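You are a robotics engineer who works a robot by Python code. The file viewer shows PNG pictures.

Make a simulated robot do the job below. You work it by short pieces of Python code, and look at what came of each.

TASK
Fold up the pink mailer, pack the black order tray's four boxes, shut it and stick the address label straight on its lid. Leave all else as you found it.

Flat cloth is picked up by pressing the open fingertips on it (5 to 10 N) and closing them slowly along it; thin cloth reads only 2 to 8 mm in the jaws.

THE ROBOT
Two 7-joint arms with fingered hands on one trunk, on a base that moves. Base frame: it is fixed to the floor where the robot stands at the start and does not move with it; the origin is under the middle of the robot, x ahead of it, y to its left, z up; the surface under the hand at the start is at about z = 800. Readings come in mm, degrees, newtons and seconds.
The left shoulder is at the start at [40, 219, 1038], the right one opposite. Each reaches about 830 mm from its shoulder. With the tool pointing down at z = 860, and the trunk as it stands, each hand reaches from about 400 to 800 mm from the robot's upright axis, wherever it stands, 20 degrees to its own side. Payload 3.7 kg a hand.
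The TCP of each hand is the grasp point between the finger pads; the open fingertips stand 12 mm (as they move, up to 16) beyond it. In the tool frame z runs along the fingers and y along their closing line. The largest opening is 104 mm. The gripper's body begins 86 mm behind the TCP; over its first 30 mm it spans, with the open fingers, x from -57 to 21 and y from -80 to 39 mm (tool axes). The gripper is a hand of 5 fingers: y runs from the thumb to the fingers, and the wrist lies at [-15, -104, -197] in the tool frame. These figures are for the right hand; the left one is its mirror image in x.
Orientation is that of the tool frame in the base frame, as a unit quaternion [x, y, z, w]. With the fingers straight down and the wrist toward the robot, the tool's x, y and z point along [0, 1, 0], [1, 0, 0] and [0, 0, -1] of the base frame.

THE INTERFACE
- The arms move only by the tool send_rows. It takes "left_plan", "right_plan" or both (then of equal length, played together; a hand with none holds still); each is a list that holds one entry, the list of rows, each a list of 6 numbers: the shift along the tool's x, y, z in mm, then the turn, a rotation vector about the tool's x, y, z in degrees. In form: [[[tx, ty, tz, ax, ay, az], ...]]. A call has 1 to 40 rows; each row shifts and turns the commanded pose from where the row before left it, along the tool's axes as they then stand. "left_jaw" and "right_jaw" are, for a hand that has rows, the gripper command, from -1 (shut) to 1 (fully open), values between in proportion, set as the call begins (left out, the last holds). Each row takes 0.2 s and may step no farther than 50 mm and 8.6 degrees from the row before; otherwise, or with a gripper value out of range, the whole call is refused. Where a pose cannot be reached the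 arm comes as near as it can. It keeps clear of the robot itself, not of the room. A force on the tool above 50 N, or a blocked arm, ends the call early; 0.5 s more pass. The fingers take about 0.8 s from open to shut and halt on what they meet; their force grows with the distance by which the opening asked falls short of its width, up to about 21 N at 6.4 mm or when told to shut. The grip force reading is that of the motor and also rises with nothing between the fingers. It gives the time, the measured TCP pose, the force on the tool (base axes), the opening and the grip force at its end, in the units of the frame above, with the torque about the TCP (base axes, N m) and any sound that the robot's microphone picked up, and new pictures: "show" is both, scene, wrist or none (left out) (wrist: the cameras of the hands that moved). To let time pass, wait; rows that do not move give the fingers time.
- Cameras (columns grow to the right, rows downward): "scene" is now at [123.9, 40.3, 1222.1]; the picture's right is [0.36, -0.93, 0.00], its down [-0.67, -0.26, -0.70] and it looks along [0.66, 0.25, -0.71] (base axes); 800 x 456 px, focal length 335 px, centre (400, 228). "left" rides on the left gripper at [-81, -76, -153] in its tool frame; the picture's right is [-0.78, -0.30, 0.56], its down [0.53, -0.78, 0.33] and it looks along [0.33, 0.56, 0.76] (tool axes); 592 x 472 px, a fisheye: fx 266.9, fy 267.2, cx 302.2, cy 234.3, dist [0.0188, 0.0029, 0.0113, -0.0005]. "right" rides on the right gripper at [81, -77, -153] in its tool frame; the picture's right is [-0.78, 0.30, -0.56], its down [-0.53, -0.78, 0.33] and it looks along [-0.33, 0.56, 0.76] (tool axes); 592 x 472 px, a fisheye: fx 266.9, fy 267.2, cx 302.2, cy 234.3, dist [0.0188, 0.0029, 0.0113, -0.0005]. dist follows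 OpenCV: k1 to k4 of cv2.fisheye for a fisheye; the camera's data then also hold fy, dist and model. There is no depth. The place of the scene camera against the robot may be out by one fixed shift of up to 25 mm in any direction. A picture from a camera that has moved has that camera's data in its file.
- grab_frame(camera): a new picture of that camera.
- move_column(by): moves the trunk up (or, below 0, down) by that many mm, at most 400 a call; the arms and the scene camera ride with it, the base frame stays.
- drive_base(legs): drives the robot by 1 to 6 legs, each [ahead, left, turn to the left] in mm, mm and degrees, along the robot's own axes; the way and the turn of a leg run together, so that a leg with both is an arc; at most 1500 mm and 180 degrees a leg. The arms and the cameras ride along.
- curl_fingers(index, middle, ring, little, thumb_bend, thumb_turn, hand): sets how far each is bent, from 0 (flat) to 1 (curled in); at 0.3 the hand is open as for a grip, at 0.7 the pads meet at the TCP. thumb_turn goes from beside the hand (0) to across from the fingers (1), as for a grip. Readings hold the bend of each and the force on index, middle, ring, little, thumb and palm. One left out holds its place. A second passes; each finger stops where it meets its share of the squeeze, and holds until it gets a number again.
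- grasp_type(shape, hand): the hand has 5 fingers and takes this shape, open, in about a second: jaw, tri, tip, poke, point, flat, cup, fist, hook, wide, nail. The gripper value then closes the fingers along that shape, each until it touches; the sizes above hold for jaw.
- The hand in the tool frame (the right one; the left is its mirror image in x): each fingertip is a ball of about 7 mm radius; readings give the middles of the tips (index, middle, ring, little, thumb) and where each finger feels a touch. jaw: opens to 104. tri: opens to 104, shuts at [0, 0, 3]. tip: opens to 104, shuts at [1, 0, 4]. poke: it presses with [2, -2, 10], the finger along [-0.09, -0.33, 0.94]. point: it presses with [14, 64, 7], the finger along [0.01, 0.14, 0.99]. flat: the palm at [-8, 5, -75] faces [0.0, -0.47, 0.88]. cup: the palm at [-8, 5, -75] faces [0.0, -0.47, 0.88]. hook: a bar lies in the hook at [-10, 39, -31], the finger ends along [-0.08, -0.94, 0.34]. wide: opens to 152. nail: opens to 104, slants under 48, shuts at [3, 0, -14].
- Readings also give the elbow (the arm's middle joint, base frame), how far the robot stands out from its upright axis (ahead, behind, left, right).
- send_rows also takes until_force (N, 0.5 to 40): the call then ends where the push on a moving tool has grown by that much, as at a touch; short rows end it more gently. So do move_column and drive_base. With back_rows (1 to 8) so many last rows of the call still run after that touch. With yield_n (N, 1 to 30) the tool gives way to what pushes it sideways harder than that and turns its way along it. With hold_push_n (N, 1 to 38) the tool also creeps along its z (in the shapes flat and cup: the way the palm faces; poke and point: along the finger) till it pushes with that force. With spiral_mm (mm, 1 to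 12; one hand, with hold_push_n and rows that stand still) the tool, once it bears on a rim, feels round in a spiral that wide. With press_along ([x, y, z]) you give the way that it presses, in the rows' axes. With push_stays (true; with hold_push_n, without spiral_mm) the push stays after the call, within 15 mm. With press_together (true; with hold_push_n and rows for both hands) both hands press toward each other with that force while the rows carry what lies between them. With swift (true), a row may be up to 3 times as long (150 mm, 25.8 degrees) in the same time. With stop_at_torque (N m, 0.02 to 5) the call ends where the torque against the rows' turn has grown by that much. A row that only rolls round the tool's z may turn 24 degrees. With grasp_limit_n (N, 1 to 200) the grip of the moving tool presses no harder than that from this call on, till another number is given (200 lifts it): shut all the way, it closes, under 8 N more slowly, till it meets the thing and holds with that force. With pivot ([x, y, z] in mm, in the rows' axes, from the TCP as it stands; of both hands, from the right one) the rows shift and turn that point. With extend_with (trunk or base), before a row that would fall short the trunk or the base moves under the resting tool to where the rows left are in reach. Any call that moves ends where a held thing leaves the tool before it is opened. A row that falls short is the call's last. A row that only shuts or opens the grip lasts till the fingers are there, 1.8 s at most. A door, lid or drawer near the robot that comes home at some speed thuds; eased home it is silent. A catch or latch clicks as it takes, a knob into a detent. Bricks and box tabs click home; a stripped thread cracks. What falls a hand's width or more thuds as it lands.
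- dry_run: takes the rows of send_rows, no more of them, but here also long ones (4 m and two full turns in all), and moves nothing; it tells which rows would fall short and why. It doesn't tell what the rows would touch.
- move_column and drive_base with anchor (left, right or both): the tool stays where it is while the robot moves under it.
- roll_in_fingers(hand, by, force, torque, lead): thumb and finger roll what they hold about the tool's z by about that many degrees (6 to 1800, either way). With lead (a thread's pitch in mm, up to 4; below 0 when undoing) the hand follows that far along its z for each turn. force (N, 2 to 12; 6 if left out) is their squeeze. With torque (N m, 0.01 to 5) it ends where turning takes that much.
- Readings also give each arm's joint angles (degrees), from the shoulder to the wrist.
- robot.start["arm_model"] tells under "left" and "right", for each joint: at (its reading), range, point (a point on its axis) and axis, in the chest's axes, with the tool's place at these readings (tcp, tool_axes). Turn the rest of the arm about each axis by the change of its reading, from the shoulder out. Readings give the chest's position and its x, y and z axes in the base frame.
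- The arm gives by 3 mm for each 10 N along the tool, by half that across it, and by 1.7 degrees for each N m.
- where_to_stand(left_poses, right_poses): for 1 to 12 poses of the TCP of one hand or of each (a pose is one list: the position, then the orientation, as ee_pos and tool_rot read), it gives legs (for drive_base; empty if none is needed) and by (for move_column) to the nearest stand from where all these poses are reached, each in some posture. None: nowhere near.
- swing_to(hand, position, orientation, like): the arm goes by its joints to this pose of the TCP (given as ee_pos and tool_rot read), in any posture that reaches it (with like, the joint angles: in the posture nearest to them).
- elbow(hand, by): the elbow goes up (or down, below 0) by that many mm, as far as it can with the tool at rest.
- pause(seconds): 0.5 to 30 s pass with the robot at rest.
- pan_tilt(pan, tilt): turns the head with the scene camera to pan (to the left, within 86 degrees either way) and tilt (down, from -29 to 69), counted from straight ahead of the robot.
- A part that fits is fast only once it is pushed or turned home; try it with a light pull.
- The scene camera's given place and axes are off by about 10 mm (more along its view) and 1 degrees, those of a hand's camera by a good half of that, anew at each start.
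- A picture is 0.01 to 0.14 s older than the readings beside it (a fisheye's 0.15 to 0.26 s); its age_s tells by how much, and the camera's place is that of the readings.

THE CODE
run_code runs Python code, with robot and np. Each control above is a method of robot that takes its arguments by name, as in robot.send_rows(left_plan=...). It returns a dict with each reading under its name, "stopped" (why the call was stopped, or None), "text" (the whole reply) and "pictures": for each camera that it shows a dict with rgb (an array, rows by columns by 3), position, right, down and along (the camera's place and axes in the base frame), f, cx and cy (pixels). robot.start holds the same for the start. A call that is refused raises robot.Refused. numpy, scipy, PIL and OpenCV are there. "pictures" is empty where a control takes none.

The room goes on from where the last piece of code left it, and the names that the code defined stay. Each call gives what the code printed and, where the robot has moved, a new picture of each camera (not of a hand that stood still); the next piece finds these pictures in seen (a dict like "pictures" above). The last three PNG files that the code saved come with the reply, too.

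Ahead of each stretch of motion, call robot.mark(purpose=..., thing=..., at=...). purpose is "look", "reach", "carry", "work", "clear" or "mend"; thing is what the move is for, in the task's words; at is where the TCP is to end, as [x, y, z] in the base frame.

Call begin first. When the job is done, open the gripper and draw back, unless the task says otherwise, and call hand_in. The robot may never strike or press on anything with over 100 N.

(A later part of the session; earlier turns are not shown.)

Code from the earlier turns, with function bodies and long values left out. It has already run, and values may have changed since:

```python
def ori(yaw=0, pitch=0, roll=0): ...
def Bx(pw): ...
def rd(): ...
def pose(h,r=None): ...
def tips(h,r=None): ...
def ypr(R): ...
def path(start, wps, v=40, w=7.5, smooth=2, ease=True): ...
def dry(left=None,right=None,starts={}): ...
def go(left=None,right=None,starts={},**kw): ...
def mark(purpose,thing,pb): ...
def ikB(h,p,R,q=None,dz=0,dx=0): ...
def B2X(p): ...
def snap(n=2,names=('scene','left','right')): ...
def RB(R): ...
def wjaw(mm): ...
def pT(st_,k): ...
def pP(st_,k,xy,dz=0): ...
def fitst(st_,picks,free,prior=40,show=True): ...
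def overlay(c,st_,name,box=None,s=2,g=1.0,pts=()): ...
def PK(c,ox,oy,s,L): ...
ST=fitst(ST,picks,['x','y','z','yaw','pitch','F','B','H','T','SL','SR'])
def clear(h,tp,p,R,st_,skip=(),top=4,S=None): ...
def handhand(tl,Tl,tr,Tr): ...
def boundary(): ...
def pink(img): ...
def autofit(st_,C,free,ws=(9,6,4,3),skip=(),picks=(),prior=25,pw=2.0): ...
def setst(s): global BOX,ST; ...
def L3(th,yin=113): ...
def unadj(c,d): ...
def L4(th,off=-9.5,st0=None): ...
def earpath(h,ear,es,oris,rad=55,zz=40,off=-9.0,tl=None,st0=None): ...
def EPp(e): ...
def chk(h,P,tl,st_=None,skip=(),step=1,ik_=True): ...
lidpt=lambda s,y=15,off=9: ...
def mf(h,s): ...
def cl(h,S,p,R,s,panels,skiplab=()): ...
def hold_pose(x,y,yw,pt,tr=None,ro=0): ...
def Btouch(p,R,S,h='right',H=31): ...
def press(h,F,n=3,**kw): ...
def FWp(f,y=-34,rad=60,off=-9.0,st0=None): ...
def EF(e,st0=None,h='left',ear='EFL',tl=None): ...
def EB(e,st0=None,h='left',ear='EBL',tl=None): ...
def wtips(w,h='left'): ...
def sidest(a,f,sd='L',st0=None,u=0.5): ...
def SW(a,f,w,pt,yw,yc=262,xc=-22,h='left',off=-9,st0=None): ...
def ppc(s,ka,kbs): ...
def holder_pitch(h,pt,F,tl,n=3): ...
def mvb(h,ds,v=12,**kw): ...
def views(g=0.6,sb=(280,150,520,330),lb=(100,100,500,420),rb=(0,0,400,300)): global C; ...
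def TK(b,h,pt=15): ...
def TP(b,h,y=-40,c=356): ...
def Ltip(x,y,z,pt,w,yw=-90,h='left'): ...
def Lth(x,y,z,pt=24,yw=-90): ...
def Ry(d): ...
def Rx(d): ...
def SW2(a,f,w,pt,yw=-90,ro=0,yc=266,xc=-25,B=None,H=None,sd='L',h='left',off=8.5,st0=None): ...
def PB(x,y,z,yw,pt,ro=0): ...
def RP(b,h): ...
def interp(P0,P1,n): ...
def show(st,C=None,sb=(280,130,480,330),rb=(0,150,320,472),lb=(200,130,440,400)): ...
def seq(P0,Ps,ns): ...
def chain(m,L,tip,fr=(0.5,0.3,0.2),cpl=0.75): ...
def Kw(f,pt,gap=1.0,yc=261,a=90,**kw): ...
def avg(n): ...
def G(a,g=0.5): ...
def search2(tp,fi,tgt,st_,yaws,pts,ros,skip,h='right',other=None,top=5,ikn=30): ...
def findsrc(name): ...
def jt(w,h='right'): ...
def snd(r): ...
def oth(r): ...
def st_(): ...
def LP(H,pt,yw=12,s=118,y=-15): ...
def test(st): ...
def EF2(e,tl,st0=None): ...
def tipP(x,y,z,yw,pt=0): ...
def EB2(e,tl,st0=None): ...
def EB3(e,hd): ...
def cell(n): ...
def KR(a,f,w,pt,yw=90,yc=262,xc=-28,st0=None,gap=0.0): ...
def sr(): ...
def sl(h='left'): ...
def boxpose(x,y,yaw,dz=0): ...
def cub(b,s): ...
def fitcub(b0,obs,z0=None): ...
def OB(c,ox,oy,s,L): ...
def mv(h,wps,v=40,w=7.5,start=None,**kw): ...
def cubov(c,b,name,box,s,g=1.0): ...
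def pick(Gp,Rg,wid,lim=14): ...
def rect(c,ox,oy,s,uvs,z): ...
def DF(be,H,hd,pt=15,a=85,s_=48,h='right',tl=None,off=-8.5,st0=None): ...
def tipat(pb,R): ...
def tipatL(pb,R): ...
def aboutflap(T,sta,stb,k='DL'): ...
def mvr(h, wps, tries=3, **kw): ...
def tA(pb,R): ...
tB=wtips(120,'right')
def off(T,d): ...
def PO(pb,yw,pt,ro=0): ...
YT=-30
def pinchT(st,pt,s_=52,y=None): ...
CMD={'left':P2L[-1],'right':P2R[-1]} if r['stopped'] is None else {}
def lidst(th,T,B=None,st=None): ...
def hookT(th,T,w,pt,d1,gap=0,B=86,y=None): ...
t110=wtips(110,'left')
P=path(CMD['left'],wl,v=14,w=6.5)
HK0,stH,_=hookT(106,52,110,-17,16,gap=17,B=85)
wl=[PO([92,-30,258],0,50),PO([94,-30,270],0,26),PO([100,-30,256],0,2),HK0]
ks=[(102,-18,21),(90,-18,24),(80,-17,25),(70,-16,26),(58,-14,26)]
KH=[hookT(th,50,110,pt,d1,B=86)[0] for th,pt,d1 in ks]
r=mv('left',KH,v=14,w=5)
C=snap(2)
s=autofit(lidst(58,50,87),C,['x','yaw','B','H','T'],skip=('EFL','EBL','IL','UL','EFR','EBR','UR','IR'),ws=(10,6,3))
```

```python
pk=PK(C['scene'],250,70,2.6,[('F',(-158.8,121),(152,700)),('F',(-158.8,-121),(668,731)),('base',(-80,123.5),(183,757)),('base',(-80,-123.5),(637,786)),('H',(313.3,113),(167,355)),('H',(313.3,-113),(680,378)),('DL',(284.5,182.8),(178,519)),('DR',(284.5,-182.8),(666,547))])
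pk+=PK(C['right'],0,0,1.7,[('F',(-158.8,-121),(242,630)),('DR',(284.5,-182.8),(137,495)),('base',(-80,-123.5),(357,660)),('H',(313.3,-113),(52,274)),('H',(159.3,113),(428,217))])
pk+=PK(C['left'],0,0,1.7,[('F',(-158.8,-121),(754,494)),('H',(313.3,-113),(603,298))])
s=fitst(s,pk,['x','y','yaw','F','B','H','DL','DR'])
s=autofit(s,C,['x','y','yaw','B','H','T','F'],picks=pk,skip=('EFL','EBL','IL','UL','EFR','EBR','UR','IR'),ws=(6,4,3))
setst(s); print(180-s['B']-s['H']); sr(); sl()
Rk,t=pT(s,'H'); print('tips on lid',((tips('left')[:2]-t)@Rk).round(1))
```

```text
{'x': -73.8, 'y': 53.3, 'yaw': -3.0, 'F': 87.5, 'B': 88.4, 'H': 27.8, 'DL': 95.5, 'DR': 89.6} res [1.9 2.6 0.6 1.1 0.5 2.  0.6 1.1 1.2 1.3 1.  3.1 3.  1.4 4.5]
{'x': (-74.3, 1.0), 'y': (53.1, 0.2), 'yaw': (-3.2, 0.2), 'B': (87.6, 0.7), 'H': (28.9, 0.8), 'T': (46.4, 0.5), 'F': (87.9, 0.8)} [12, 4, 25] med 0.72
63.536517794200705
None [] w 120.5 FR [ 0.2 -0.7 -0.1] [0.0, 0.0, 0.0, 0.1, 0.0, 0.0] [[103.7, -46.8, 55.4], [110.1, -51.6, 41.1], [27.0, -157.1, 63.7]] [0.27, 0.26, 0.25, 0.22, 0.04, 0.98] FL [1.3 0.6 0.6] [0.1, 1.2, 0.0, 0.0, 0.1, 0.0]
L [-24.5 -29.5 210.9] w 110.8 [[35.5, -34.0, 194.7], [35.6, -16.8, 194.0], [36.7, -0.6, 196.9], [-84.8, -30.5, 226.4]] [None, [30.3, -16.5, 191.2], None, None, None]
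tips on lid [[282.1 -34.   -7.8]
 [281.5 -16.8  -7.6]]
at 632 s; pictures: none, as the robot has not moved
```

```python
def strad(th,T,s_,w,B=86,y=None,fo=-7.8,to=-8.3):
    st=lidst(th,T,B); tp=wtips(w,'left'); y=YT if y is None else y
    th_=pP(st,'T',(313.3+s_,y),to); L=np.linalg.norm((tp[1]-tp[4])[1:])
    from scipy.optimize import brentq
    d1=brentq(lambda d:np.linalg.norm(pP(st,'H',(313.3-d,y),fo)-th_)-L,0,140)
    f=pP(st,'H',(313.3-d1,y),fo); v=B2X(f)-B2X(th_); dt=tp[1]-tp[4]
    pt=np.degrees(np.arctan2(v[2],v[0])+np.arctan2(dt[2],dt[1])); R=RB(ori(0,pt,0))
    return (th_-R@tp[4],R),st,tp,d1,pt
for k in [(50,47,42),(46,58,41),(42,70,40),(38,82,39),(34,92,38),(30,98,37),(25,100,36),(20,99,36),(17,96,36)]:
  for w in (52,):
    T,st,tp,d1,pt=strad(*k,w); print(k,B2X(T[0]).round(0),round(d1),round(pt),'edge',B2X(pP(st,'T',(387.3,0),-1.6)).round(0)[[0,2]],clear('left',tp,*T,st,[('T',['t3']),('H',['i3','m3'])],2),handhand(tp,T,tB,pose('right'))[0],ikB('left',*T)[1][:62])
HA=hookT(54,47,110,-24,27,B=88)[0]; print(B2X(HA[0]),B2X(HA[0]+HA[1]@t110[4]),B2X(pP(lidst(54,47,88),'T',(387.3,0),-1.6)))
pR,RR=pose('right'); BK=off((pR,RR),[-12.5,0,2])
PL=path(CMD['left'],[hookT(58.5,47,110,-19,28,B=88)[0],HA],v=8,w=3); PR_=path((pR,RR),[BK],v=4)
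r=go(left=PL,right=PR_,starts={'left':CMD['left']}); print(r['stopped'],oth(r)); CMD={'left':PL[-1],'right':BK} if r['stopped'] is None else {}
sr(); sl()
C=snap(2)
s=autofit(lidst(54,47,88),C,['x','yaw','H','T'],skip=('EFL','EBL','IL','UL','EFR','EBR','UR','IR'),ws=(10,6,3))
overlay(C['scene'],s,'a.png',box=(250,150,620,400),s=2.6)
overlay(C['left'],s,'b.png',box=(120,60,592,460),s=2)
overlay(C['right'],s,'c.png',box=(0,0,420,420),s=2.2)
```

```text
(50, 47, 42) [-22. -30. 202.] 24 -19 edge [-87. 205.] [(3.6, 'H', 'r3'), (17.4, 'T', 'i3')] 147.1 e   0 a  0 mar  32 q[114.  13. -95. 107.  95. -83.  90.] elb[-
(46, 58, 41) [-30. -30. 189.] 26 -10 edge [-94. 178.] [(3.4, 'H', 'r3'), (19.1, 'T', 'l3')] 146.5 e   0 a  0 mar  28 q[115.  12. -97. 116.  85. -82. 101.] elb[-
(42, 70, 40) [-35. -30. 176.] 30 -1 edge [-95. 151.] [(3.3, 'H', 'r3'), (20.1, 'T', 'l3')] 142.4 e   0 a  0 mar  21 q[115.  10. -99. 123.  75. -84. 111.] elb[-
(38, 82, 39) [-37. -30. 162.] 36 6 edge [-90. 126.] [(3.1, 'H', 'r3'), (21.3, 'T', 't2')] 136.8 e   0 a  0 mar  16 q[ 114.    8. -102.  128.   65.  -88.  120.
(34, 92, 38) [-37. -30. 149.] 42 11 edge [-83. 105.] [(3.1, 'H', 'r3'), (20.0, 'T', 't2')] 130.5 e   0 a  0 mar  14 q[ 112.    5. -105.  130.   58.  -92.  125.
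(30, 98, 37) [-38. -30. 139.] 46 14 edge [-77.  90.] [(3.1, 'H', 'r3'), (18.7, 'T', 't2')] 125.8 e   0 a  0 mar  13 q[ 110.    3. -107.  131.   53.  -96.  128.
(25, 100, 36) [-41. -30. 127.] 48 18 edge [-75.  75.] [(3.2, 'H', 'r3'), (18.0, 'T', 't2')] 123.1 e   0 a  0 mar  11 q[ 107.    0. -109.  133.   48. -101.  132.
(20, 99, 36) [-45. -30. 117.] 47 23 edge [-75.  61.] [(3.2, 'H', 'r3'), (13.2, 'F', 't3')] 122.8 e   0 a  0 mar   8 q[ 104.   -3. -113.  134.   41. -107.  136.
(17, 96, 36) [-48. -30. 110.] 46 26 edge [-77.  54.] [(3.2, 'H', 'r3'), (5.3, 'F', 't3')] 123.9 e   0 a  0 mar   3 q[ 101.   -5. -115.  134.   38. -112.  138.
[-41.3 -30.  215.5] [-98.3 -30.  241.1] [-81.    0.  216.4]
None []
None [] w 120.5 FR [ 0.   0.3 -0.7] [0.1, 0.0, 0.1, 0.1, 0.0, 0.0] [[90.5, -47.1, 57.6], [96.9, -52.0, 43.3], [13.6, -157.3, 66.1]] [0.27, 0.26, 0.25, 0.22, 0.04, 0.98] FL [ 1.2 -0.2  1. ] [0.0, 1.1, 0.0, 0.0, 0.0, 0.0]
L [-38.6 -30.1 216.7] w 109.9 [[17.5, -35.9, 190.3], [17.9, -18.7, 189.6], [19.7, -2.5, 192.1], [-95.3, -29.8, 242.5]] [None, [12.5, -19.0, 185.9], None, None, None]
{'x': (-91.9, 0.5), 'yaw': (-4.2, 0.2), 'H': (27.3, 0.2), 'T': (49.2, 0.7)} [10, 16, 18] med 0.57
at 633 s; pictures: scene, right, left, a.png, b.png, c.png
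```

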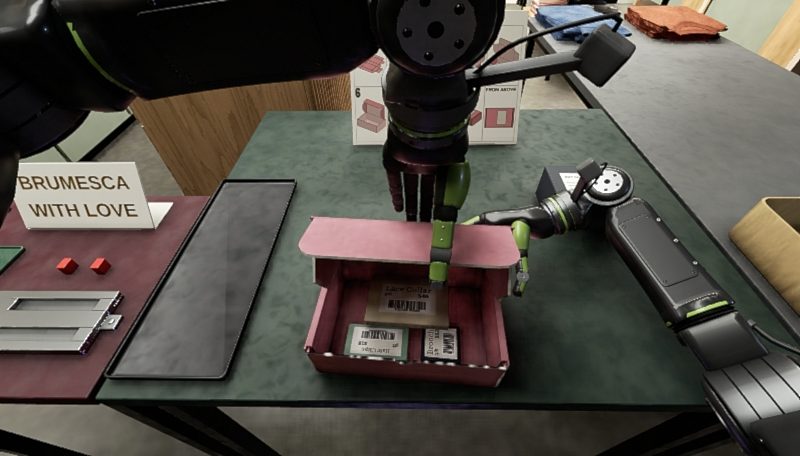

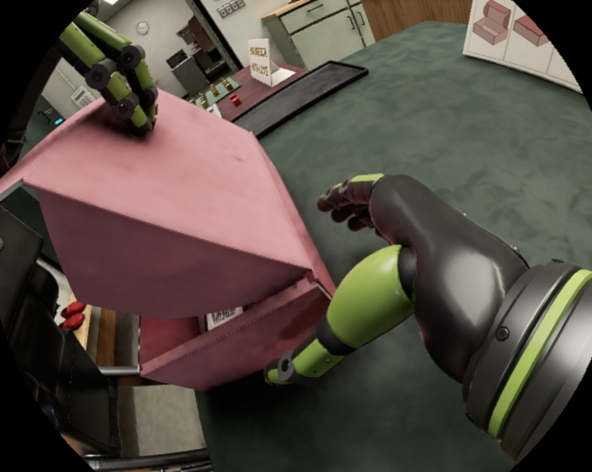

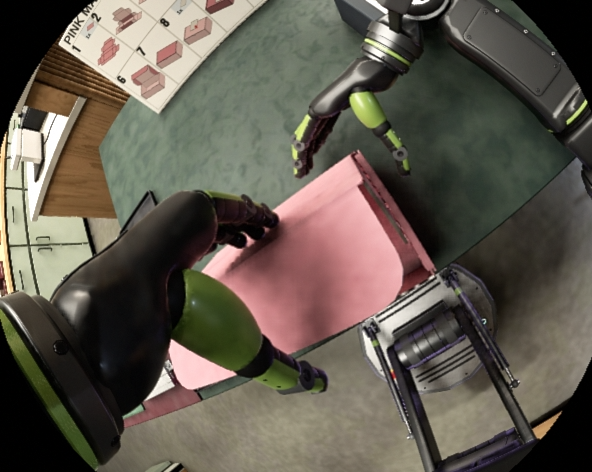

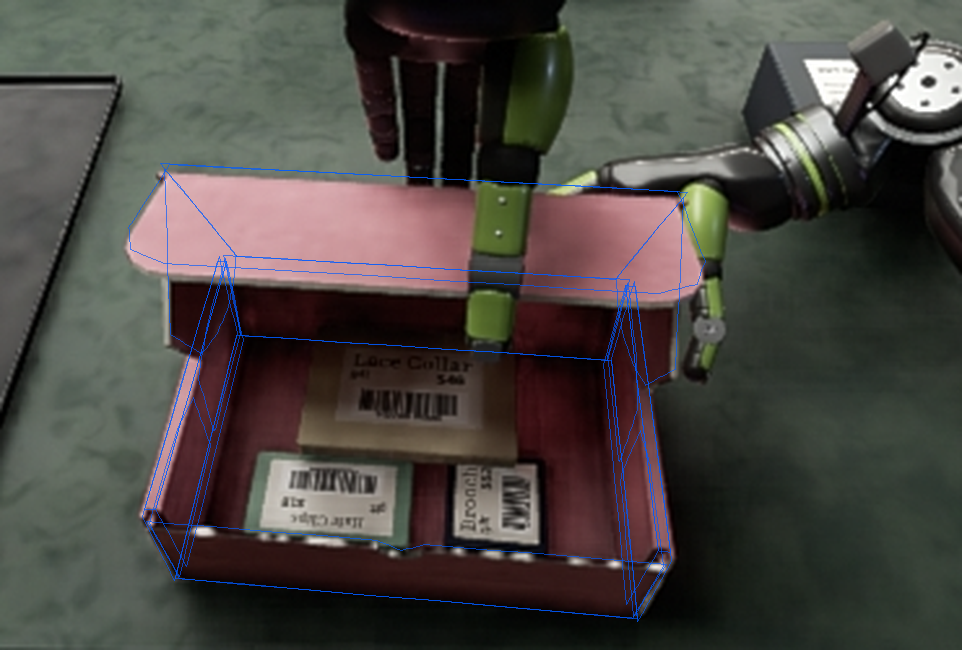

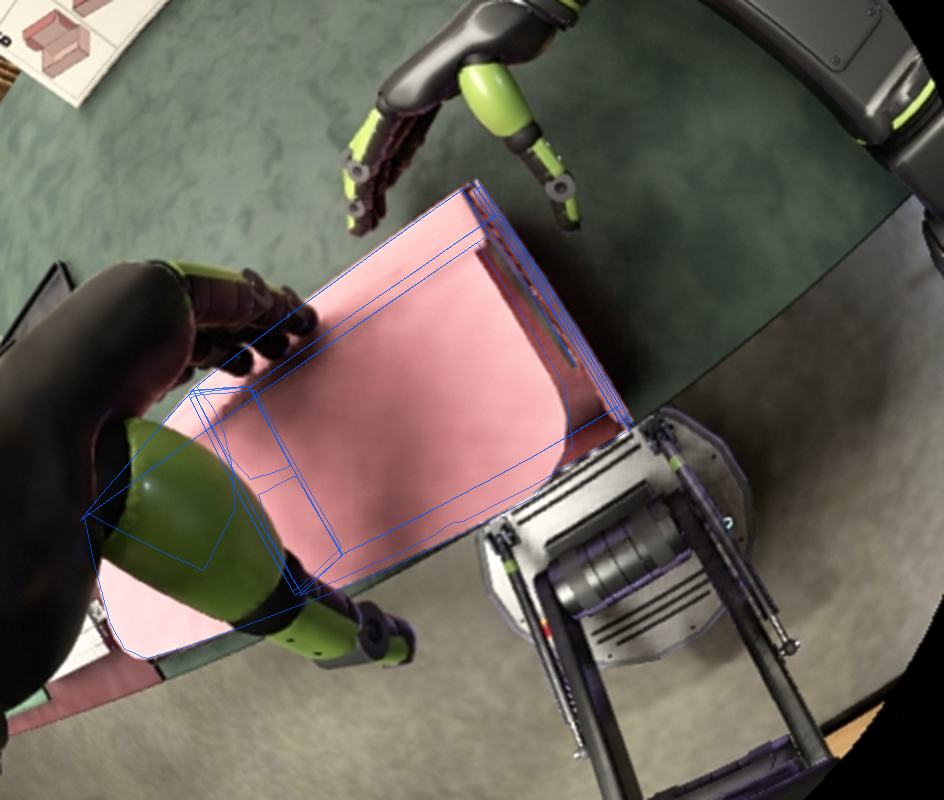

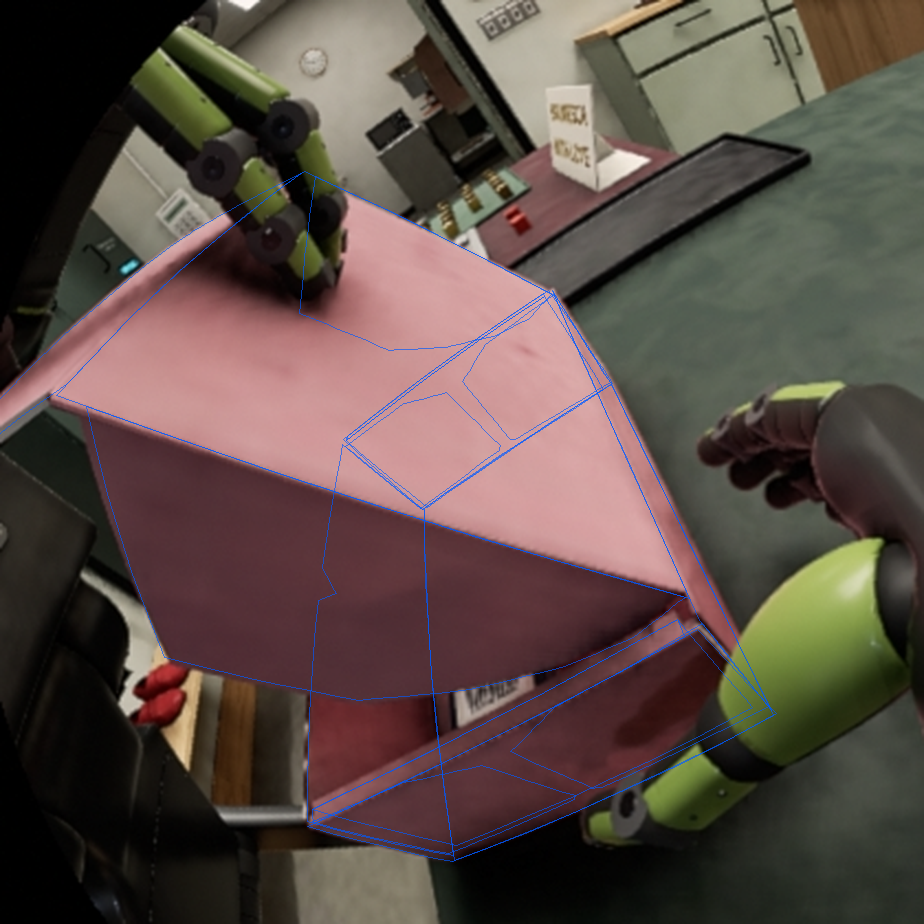

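```python
pk=PK(C['scene'],250,150,2.6,[('F',(-158.8,121),(141,523)),('F',(-158.8,-121),(675,561)),('base',(-80,123.5),(175,577)),('base',(-80,-123.5),(641,615)),('H',(313.3,113),(158,174)),('H',(313.3,-113),(686,201)),('DL',(284.5,182.8),(167,344)),('DR',(284.5,-182.8),(674,378))])
pk+=PK(C['right'],0,0,2.2,[('F',(-158.8,-121),(307,822)),('DR',(284.5,-182.8),(163,657)),('base',(-80,-123.5),(452,858)),('H',(313.3,-113),(50,399)),('H',(159.3,113),(553,291))])
pk+=PK(C['left'],120,60,2,[('F',(-158.8,-121),(629,431)),('H',(313.3,-113),(487,240)),('H',(159.3,-113),(466,186))])
s=fitst(s,pk,['x','y','yaw','F','B','H','DL','DR'])
s=autofit(s,C,['x','y','yaw','B','H','T','F'],picks=pk,skip=('EFL','EBL','IL','UL','EFR','EBR','UR','IR'),ws=(6,4,3))
setst(s); print(180-s['B']-s['H']); sr(); sl()
Rk,t=pT(s,'H'); print('tips on lid',((tips('left')[:2]-t)@Rk).round(1))
seq=[(62,49,45),(56,54,45),(50,60,44),(45,68,43),(40,78,42),(35,89,41),(31,96,40),(26,99,39),(21,99,39),(18,97,39)]
q=None; KS=[]
for k in seq:
    T,st,tp,d1,pt=strad(*k,62,B=88); KS.append(T); q,tx=ikB('left',*T,q); print(k,B2X(T[0]).round(0),round(d1),round(pt),'edge',B2X(pP(st,'T',(387.3,0),-1.6)).round(0)[[0,2]],clear('left',tp,*T,st,[('T',['t3']),('H',['i3','m3','r3'])],1),tx[:62])
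dry(left=path(pose('left'),KS,v=20,w=7));
```

```text
{'x': -91.2, 'y': 53.6, 'yaw': -4.1, 'F': 87.1, 'B': 89.8, 'H': 25.7, 'DL': 95.1, 'DR': 90.1} res [2.  3.9 0.2 1.6 2.2 2.2 1.9 2.  0.4 0.3 2.1 2.2 2.9 0.8 1.5 3.6]
{'x': (-91.1, 0.6), 'y': (53.2, 0.3), 'yaw': (-4.2, 0.1), 'B': (89.0, 0.5), 'H': (26.0, 0.6), 'T': (49.6, 0.6), 'F': (87.0, 0.6)} [8, 16, 18] med 0.82
64.91666611774083
None [] w 120.5 FR [ 0.   0.3 -0.7] [0.1, 0.0, 0.1, 0.1, 0.0, 0.0] [[108.1, -44.2, 57.6], [114.5, -49.0, 43.3], [33.2, -155.8, 66.1]] [0.27, 0.26, 0.25, 0.22, 0.04, 0.98] FL [ 1.2 -0.2  1. ] [0.0, 1.1, 0.0, 0.0, 0.0, 0.0]
L [-21.3 -29.6 216.7] w 109.9 [[35.0, -34.4, 190.3], [35.0, -17.2, 189.6], [36.5, -1.0, 192.1], [-78.0, -30.3, 242.5]] [None, [29.6, -17.6, 185.9], None, None, None]
tips on lid [[277.7 -34.4  -4.2]
 [277.  -17.2  -3.9]]
(62, 49, 45) [  3. -30. 218.] 32 -33 edge [-61. 235.] [(15.5, 'H', 'i2')] e   0 a  0 mar  26 q[112.  11. -94.  92. 107. -89.  76.] elb[-
(56, 54, 45) [-11. -30. 206.] 33 -24 edge [-77. 213.] [(15.2, 'H', 'l3')] e   0 a  0 mar  31 q[114.  12. -95. 103. 100. -84.  86.] elb[-
(50, 60, 44) [-23. -30. 193.] 36 -16 edge [-89. 188.] [(14.8, 'H', 'l3')] e   0 a  0 mar  31 q[115.  13. -96. 113.  92. -82.  96.] elb[-
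(45, 68, 43) [-30. -30. 179.] 39 -9 edge [-95. 163.] [(14.3, 'H', 'l3')] e   0 a  0 mar  24 q[116.  12. -98. 120.  83. -82. 105.] elb[-
(40, 78, 42) [-35. -30. 164.] 44 -1 edge [-95. 136.] [(13.8, 'H', 'l3')] e   0 a  0 mar  18 q[ 115.    9. -100.  126.   73.  -84.  115.
(35, 89, 41) [-36. -30. 149.] 51 5 edge [-88. 111.] [(13.4, 'H', 'l3')] e   0 a  0 mar  14 q[ 113.    6. -103.  130.   65.  -89.  122.
(31, 96, 40) [-36. -30. 138.] 56 9 edge [-82.  94.] [(13.5, 'H', 'l3')] e   0 a  0 mar  12 q[ 111.    4. -105.  132.   59.  -92.  127.
(26, 99, 39) [-38. -30. 126.] 58 13 edge [-79.  78.] [(13.7, 'H', 'l3')] e   0 a  0 mar  10 q[ 109.    1. -107.  134.   53.  -97.  131.
(21, 99, 39) [-42. -30. 116.] 58 18 edge [-78.  64.] [(12.5, 'F', 't3')] e   0 a  0 mar   9 q[ 106.   -2. -111.  135.   47. -103.  136.
(18, 97, 39) [-45. -30. 110.] 57 21 edge [-79.  57.] [(4.5, 'F', 't3')] e   0 a  0 mar   8 q[ 104.   -4. -113.  136.   43. -107.  138.
dry: every row is in reach
left fingertips at the last pose, as now bent (base frame): [[415.0, 305.0, 930.0], [419.0, 321.0, 929.0], [421.0, 337.0, 933.0], [416.0, 355.0, 951.0], [303.0, 335.0, 885.0]]
at 633 s; pictures: scene
```

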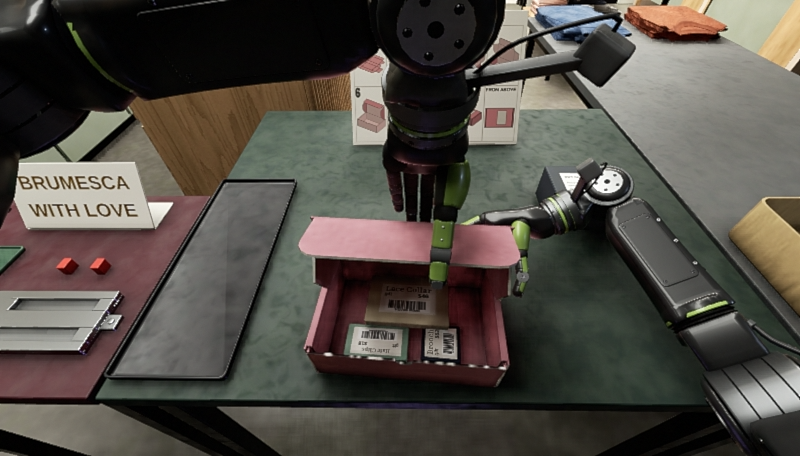

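```python
H1=hookT(65.5,47,110,-37,30,B=89)[0]; print(B2X(H1[0]),clear('left',t110,*H1,lidst(65.5,47,89),top=3))
pR,RR=pose('right'); BK=off((pR,RR),[-17,-2,0])
PL=path(CMD['left'],[H1],v=8,w=4); PR_=path((pR,RR),[BK],v=5)
r=go(left=PL,right=PR_,starts={'left':CMD['left']}); print(r['stopped'],oth(r)); CMD={'left':PL[-1],'right':BK} if r['stopped'] is None else {}
sr(); sl()
if r['stopped'] is None:
    K0=strad(63.5,47,46,62,B=89)[0]; KS=[strad(*k,62,B=89)[0] for k in [(57,53,45),(50,60,44)]]
    mid=((H1[0]+2*K0[0])/3,K0[1]); P=[mid,K0]+path(K0,KS,v=7,w=4)
    mark('work','fold the tuck flap in and lower the lid',KS[-1][0])
    r=go(left=P,starts={'left':CMD['left']},left_jaw=wjaw(62)); print(r['stopped'],oth(r)); CMD['left']=P[-1] if r['stopped'] is None else None
sr(); sl()
C=snap(2)
s=autofit(lidst(50,60,89),C,['x','yaw','H','T'],skip=('EFL','EBL','IL','UL','EFR','EBR','UR','IR'),ws=(10,6,3))
overlay(C['scene'],s,'a.png',box=(250,150,620,400),s=2.6)
overlay(C['left'],s,'b.png',box=(120,60,592,460),s=2)
overlay(C['right'],s,'c.png',box=(0,0,420,420),s=2.2)
```

```text
[-11.2 -30.  236.1] [(0.1, 'H', 'm3'), (20.9, 'T', 'i2'), (70.5, 'DR', 'i3')]
None []
None [] w 120.5 FR [ 0.   0.7 -0.5] [0.0, 0.0, 0.1, 0.0, 0.1, 0.1] [[90.2, -46.4, 57.8], [96.7, -51.1, 43.5], [15.4, -158.0, 65.9]] [0.27, 0.26, 0.25, 0.22, 0.04, 0.98] FL [ 1.  -0.2 -0.2] [0.0, 0.7, 0.1, 0.0, 0.0, 0.0]
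L [ -6.7 -29.1 235.8] w 110.2 [[42.2, -34.9, 197.6], [42.3, -17.7, 196.7], [44.7, -1.5, 198.8], [-56.2, -28.9, 273.6]] [None, [34.6, -17.2, 194.5], None, None, None]
None []
None [] w 120.5 FR [ 0.  -0.1 -0.4] [0.0, 0.0, 0.1, 0.1, 0.1, 0.0] [[90.1, -46.2, 57.8], [96.5, -50.9, 43.5], [15.3, -157.8, 65.9]] [0.27, 0.26, 0.25, 0.22, 0.04, 0.98] FL [-1.4  0.1  3.3] [1.9, 0.1, 0.0, 0.0, 4.5, 0.0]
L [-22.8 -28.9 194.2] w 47.1 [[-1.0, -34.7, 183.8], [6.9, -17.9, 180.6], [17.5, -1.9, 180.8], [-56.6, -30.0, 201.1]] [[-4.9, -34.5, 180.5], None, None, None, [-53.7, -28.7, 196.2]]
{'x': (-105.7, 0.9), 'yaw': (-6.3, 0.3), 'H': (34.9, 0.4), 'T': (82.0, 0.7)} [9, 21, 16] med 0.52
at 637 s; pictures: scene, right, left, a.png, b.png, c.png
```

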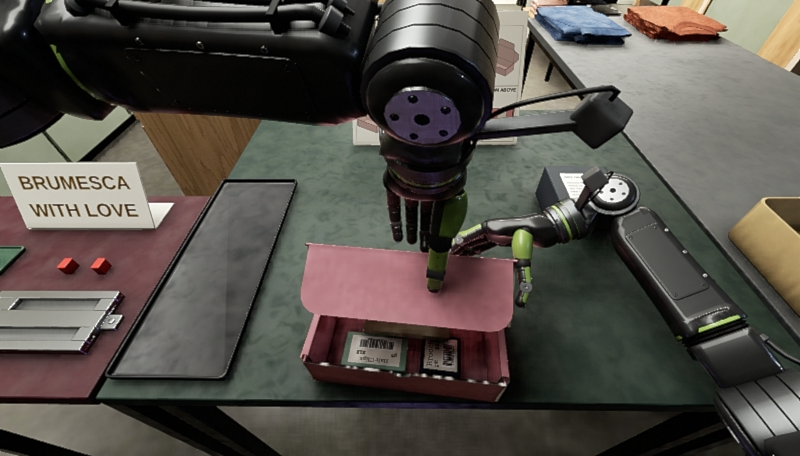

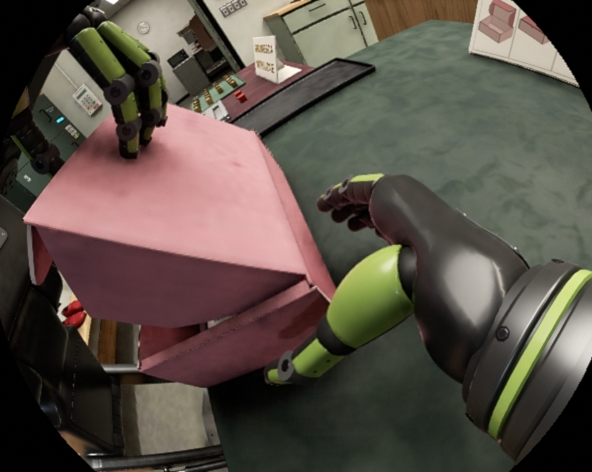

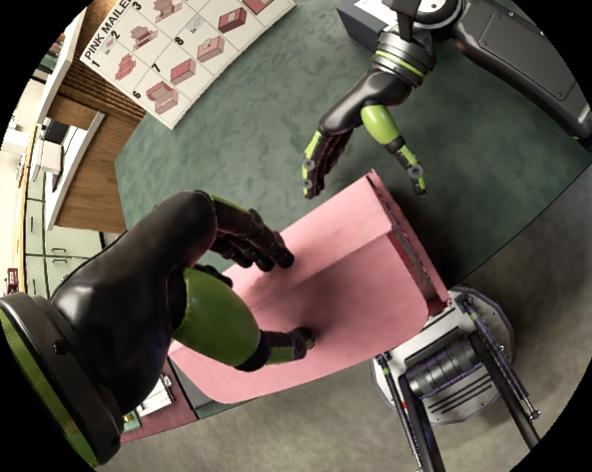

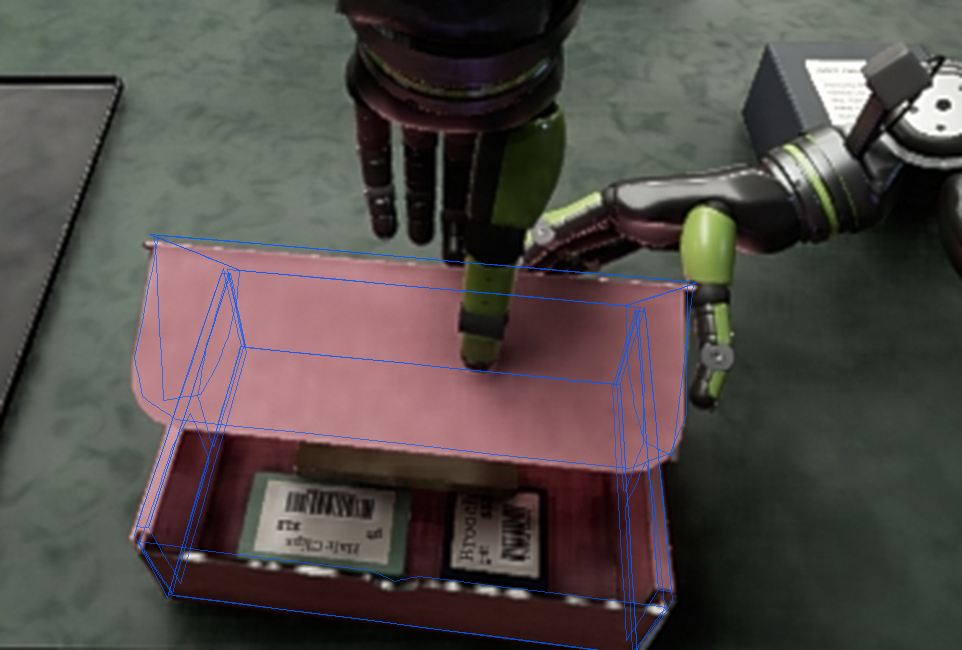

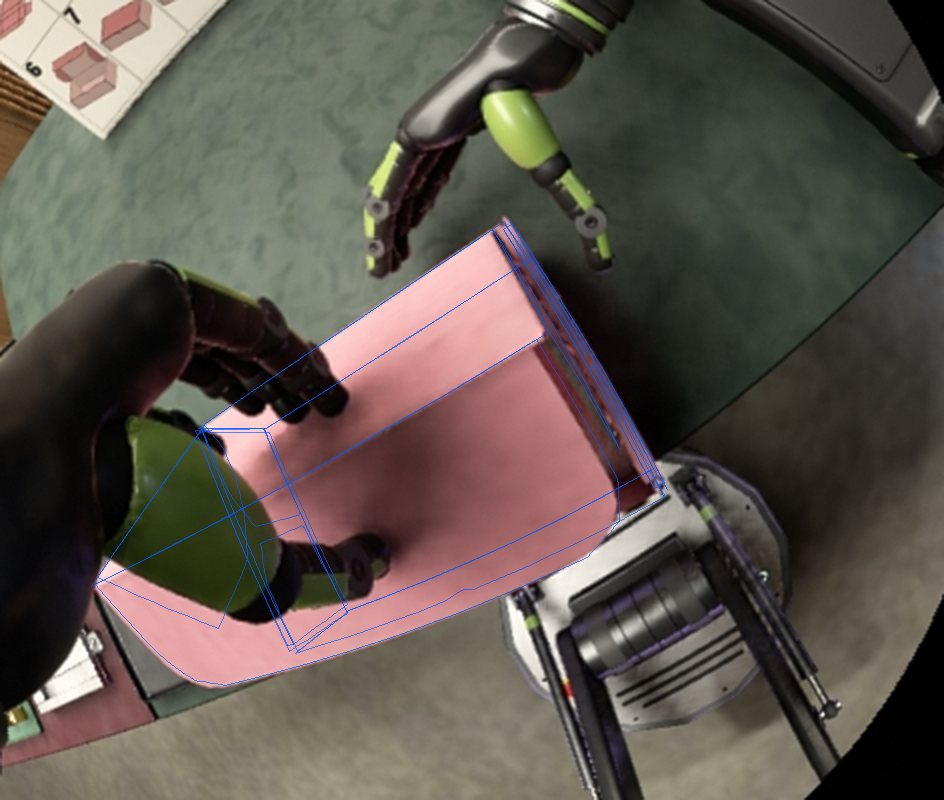

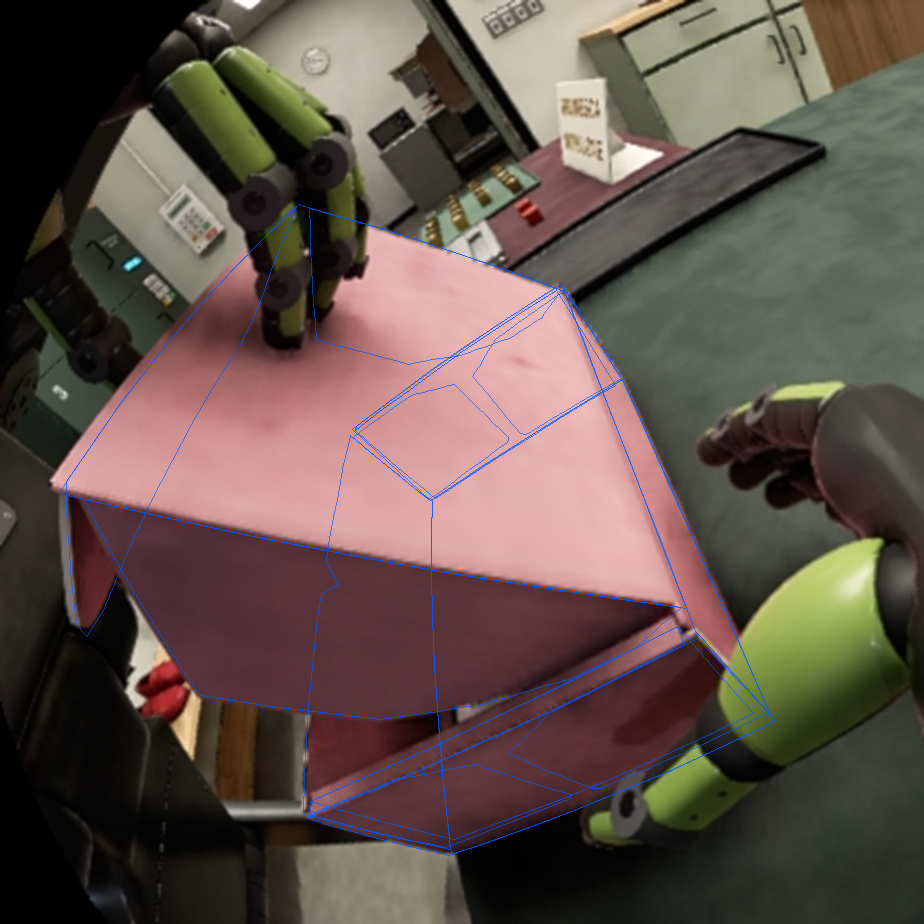

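```python
C=snap(4)
pk=PK(C['scene'],250,150,2.6,[('F',(-158.8,121),(131,541)),('F',(-158.8,-121),(678,609)),('base',(-80,123.5),(166,594)),('H',(313.3,113),(145,243)),('H',(313.3,-113),(697,287))])
pk+=PK(C['right'],0,0,2.2,[('F',(-158.8,-121),(304,813)),('DR',(284.5,-182.8),(199,695)),('base',(-80,-123.5),(452,853)),('H',(313.3,-113),(52,487)),('H',(159.3,113),(562,287)),('H',(159.3,-113),(680,607))])
pk+=PK(C['left'],120,60,2,[('F',(-158.8,-121),(664,493)),('H',(313.3,-113),(545,338)),('H',(159.3,-113),(494,231))])
s=fitst(s,pk,['x','y','yaw','F','B','H','DR'])
s=autofit(s,C,['x','y','yaw','B','H','T','F'],picks=pk,skip=('EFL','EBL','IL','UL','EFR','EBR','UR','IR'),ws=(6,4,3))
setst(s); print(180-s['B']-s['H']); sr(); sl()
r=rd(); print(r['left_finger_force'],r['left_bend'],r['left_fingertips'])
Rk,t=pT(s,'H'); print('tips on lid',((tips('left')[:3]-t)@Rk).round(1))
Rk,t=pT(s,'T'); print('thumb on tuck',((tips('left')[4]-t)@Rk-[313.3,0,0]).round(1))
print(pP(s,'base',[(-80,123.5),(-80,-123.5)]).round(0))
overlay(C['scene'],s,'a.png',box=(280,200,560,420),s=3.5)
overlay(C['right'],s,'c.png',box=(0,60,400,420),s=2.4)
```

```text
{'x': -105.4, 'y': 54.1, 'yaw': -6.2, 'F': 86.8, 'B': 90.4, 'H': 33.3, 'DR': 89.7} res [2.  5.1 0.3 2.5 1.3 0.5 0.6 0.2 3.6 2.4 0.2 2.  1.4 1.4]
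{'x': (-105.6, 0.5), 'y': (54.1, 0.2), 'yaw': (-6.3, 0.1), 'B': (90.1, 0.5), 'H': (33.8, 0.6), 'T': (83.6, 0.5), 'F': (87.0, 0.6)} [10, 23, 22] med 0.44
56.15970276225255
None [] w 120.5 FR [ 0.  -0.1 -0.4] [0.0, 0.0, 0.1, 0.1, 0.1, 0.0] [[106.2, -42.3, 57.8], [112.8, -46.7, 43.5], [35.5, -156.5, 65.9]] [0.27, 0.26, 0.25, 0.22, 0.04, 0.98] FL [-1.4  0.1  3.3] [1.9, 0.1, 0.0, 0.0, 4.5, 0.0]
L [ -7.2 -29.  194.2] w 47.1 [[14.8, -34.1, 183.8], [22.0, -17.0, 180.6], [32.0, -0.6, 180.8], [-40.9, -31.3, 201.1]] [[10.9, -34.0, 180.5], None, None, None, [-38.1, -29.9, 196.2]]
2.0 [0.57, 0.51, 0.42, 0.58, 0.51, 1.0] [[-6.0, 23.8, 3.8], [10.8, 32.3, 4.6], [26.8, 42.5, 1.5], [43.3, 25.3, -12.3], [-1.0, -34.4, 2.9]]
tips on lid [[280.7 -34.1  -3. ]
 [274.  -17.   -7.3]
 [268.6  -0.6 -15.7]]
thumb on tuck [ 34.9 -31.3  -9. ]
[[-172.  186.    2.]
 [-199.  -60.    2.]]
at 637 s; pictures: a.png, c.png
```

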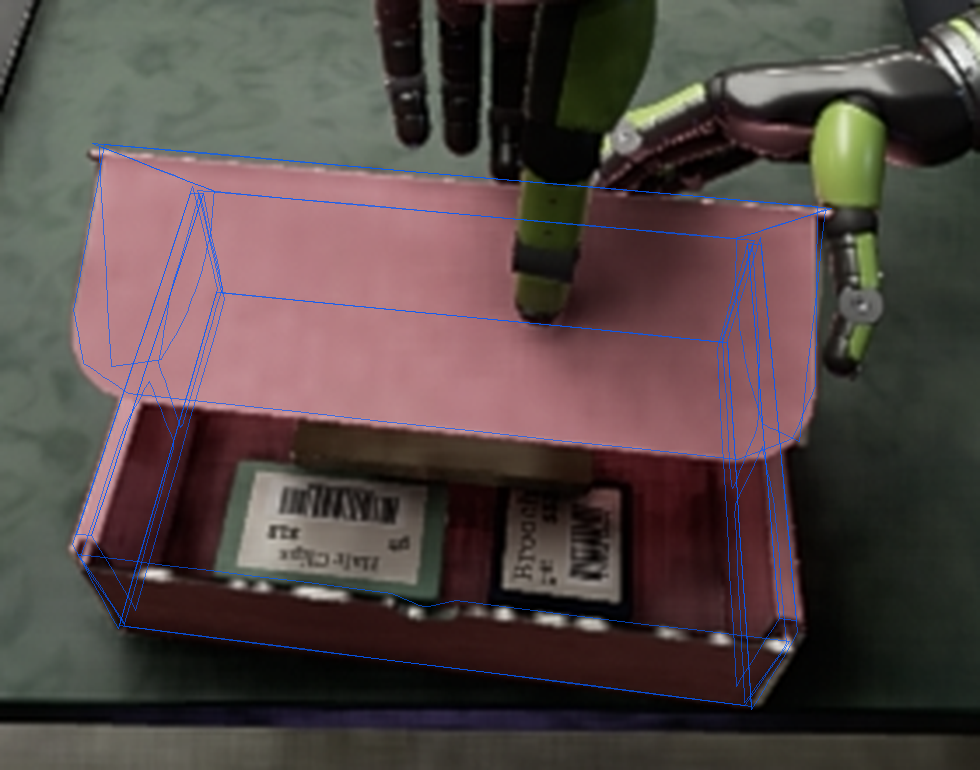

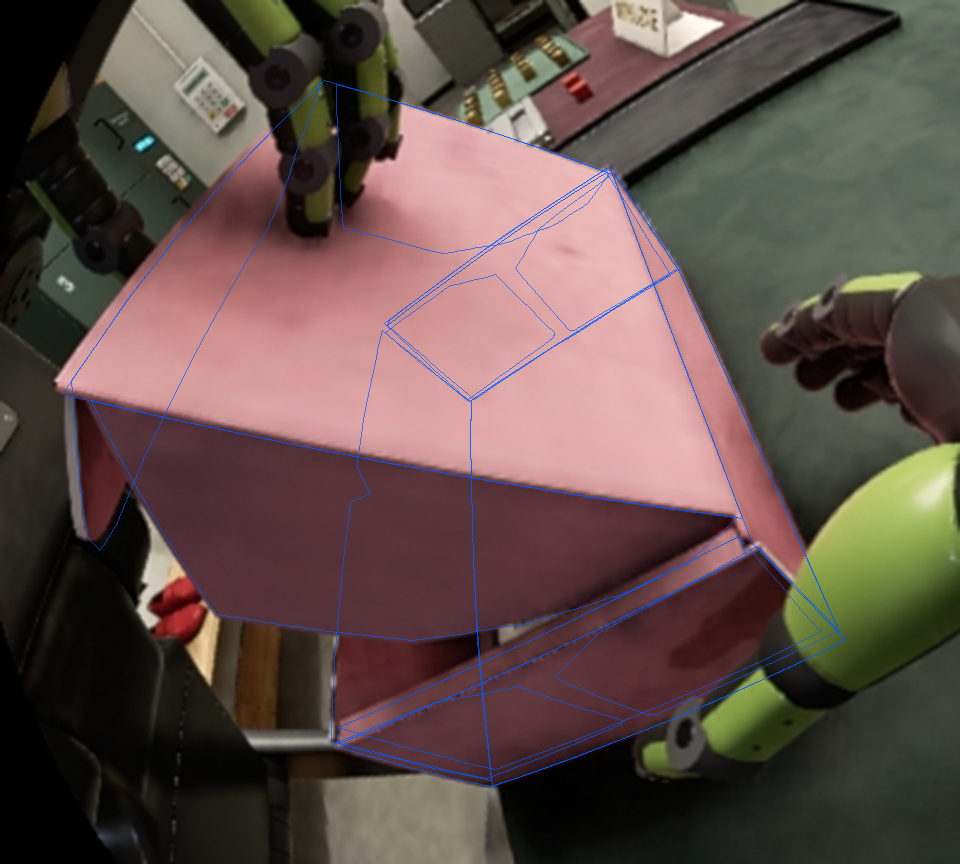

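```python
Tc=CMD['left']; sN=dict(ST); print(sN['B'],sN['H'])
def shifted(dth,dx,dyaw=0,base=None):
    st=dict(base or sN); st['H']+=dth; a=np.radians(st['yaw']); st['x']+=dx*np.cos(a); st['y']+=dx*np.sin(a); st['yaw']+=dyaw; return st
SS=[shifted(7,1),shifted(12,6),shifted(16,18,0.5),shifted(19,33,1.5)]
KS=[aboutflap(Tc,sN,x,'H') for x in SS]; q=None
for T in KS: q,tx=ikB('left',*T,q); print(B2X(T[0]).round(0),ypr(T[1]),tx[:62])
BK=off(CMD['right'],[19,0,0])
PL=path(Tc,KS,v=7,w=3); PR_=path(CMD['right'],[BK],v=5)
mark('work','lower the lid of the mailer',KS[-1][0])
r=go(left=PL,right=PR_,starts=CMD); print(r['stopped'],oth(r)); CMD={'left':PL[-1],'right':BK} if r['stopped'] is None else {}
sr(); sl()
C=snap(2)
s=autofit(SS[-1],C,['x','yaw','H','T'],skip=('EFL','EBL','IL','UL','EFR','EBR','UR','IR'),ws=(10,6,3))
overlay(C['scene'],s,'a.png',box=(280,200,560,420),s=3.5)
overlay(C['left'],s,'b.png',box=(120,60,592,460),s=2)
overlay(C['right'],s,'c.png',box=(0,60,400,420),s=2.4)
```

```text
90.07929392821985 33.761003309527595
[-21. -30. 181.] [-4.2 -9.1 -0.3] e   0 a  0 mar  23 q[116.  12. -97. 121.  84. -82. 106.] elb[-
[-24. -30. 172.] [-4.3 -4.1 -0.4] e   0 a  0 mar  19 q[116.  10. -99. 125.  77. -83. 112.] elb[-
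[-18. -31. 164.] [-3.8 -0.1 -0.6] e   0 a  0 mar  17 q[ 115.    9. -100.  127.   72.  -85.  116.
[ -6. -31. 158.] [-2.8  2.9 -0.7] e   0 a  0 mar  18 q[ 113.    8. -102.  126.   67.  -87.  118.
None []
None [] w 120.5 FR [-0.   0.1  0. ] [0.0, 0.0, 0.0, 0.0, 0.1, 0.1] [[126.1, -41.5, 58.5], [132.7, -45.9, 44.2], [55.4, -155.8, 66.6]] [0.27, 0.26, 0.25, 0.22, 0.04, 0.98] FL [-0.7 -0.8  1.6] [0.4, 0.0, 0.1, 0.0, 2.2, 0.0]
L [ -4.6 -28.6 159.8] w 49.2 [[19.7, -33.0, 157.0], [28.2, -15.3, 156.8], [39.6, 2.7, 161.5], [-41.0, -30.7, 154.9]] [[16.2, -33.1, 151.9], None, None, None, [-37.4, -31.9, 150.4]]
{'x': (-70.8, 0.4), 'yaw': (-2.5, 0.2), 'H': (54.3, 0.2), 'T': (73.0, 0.4)} [1, 21, 18] med 0.15
at 639 s; pictures: scene, right, left, a.png, b.png, c.png
```

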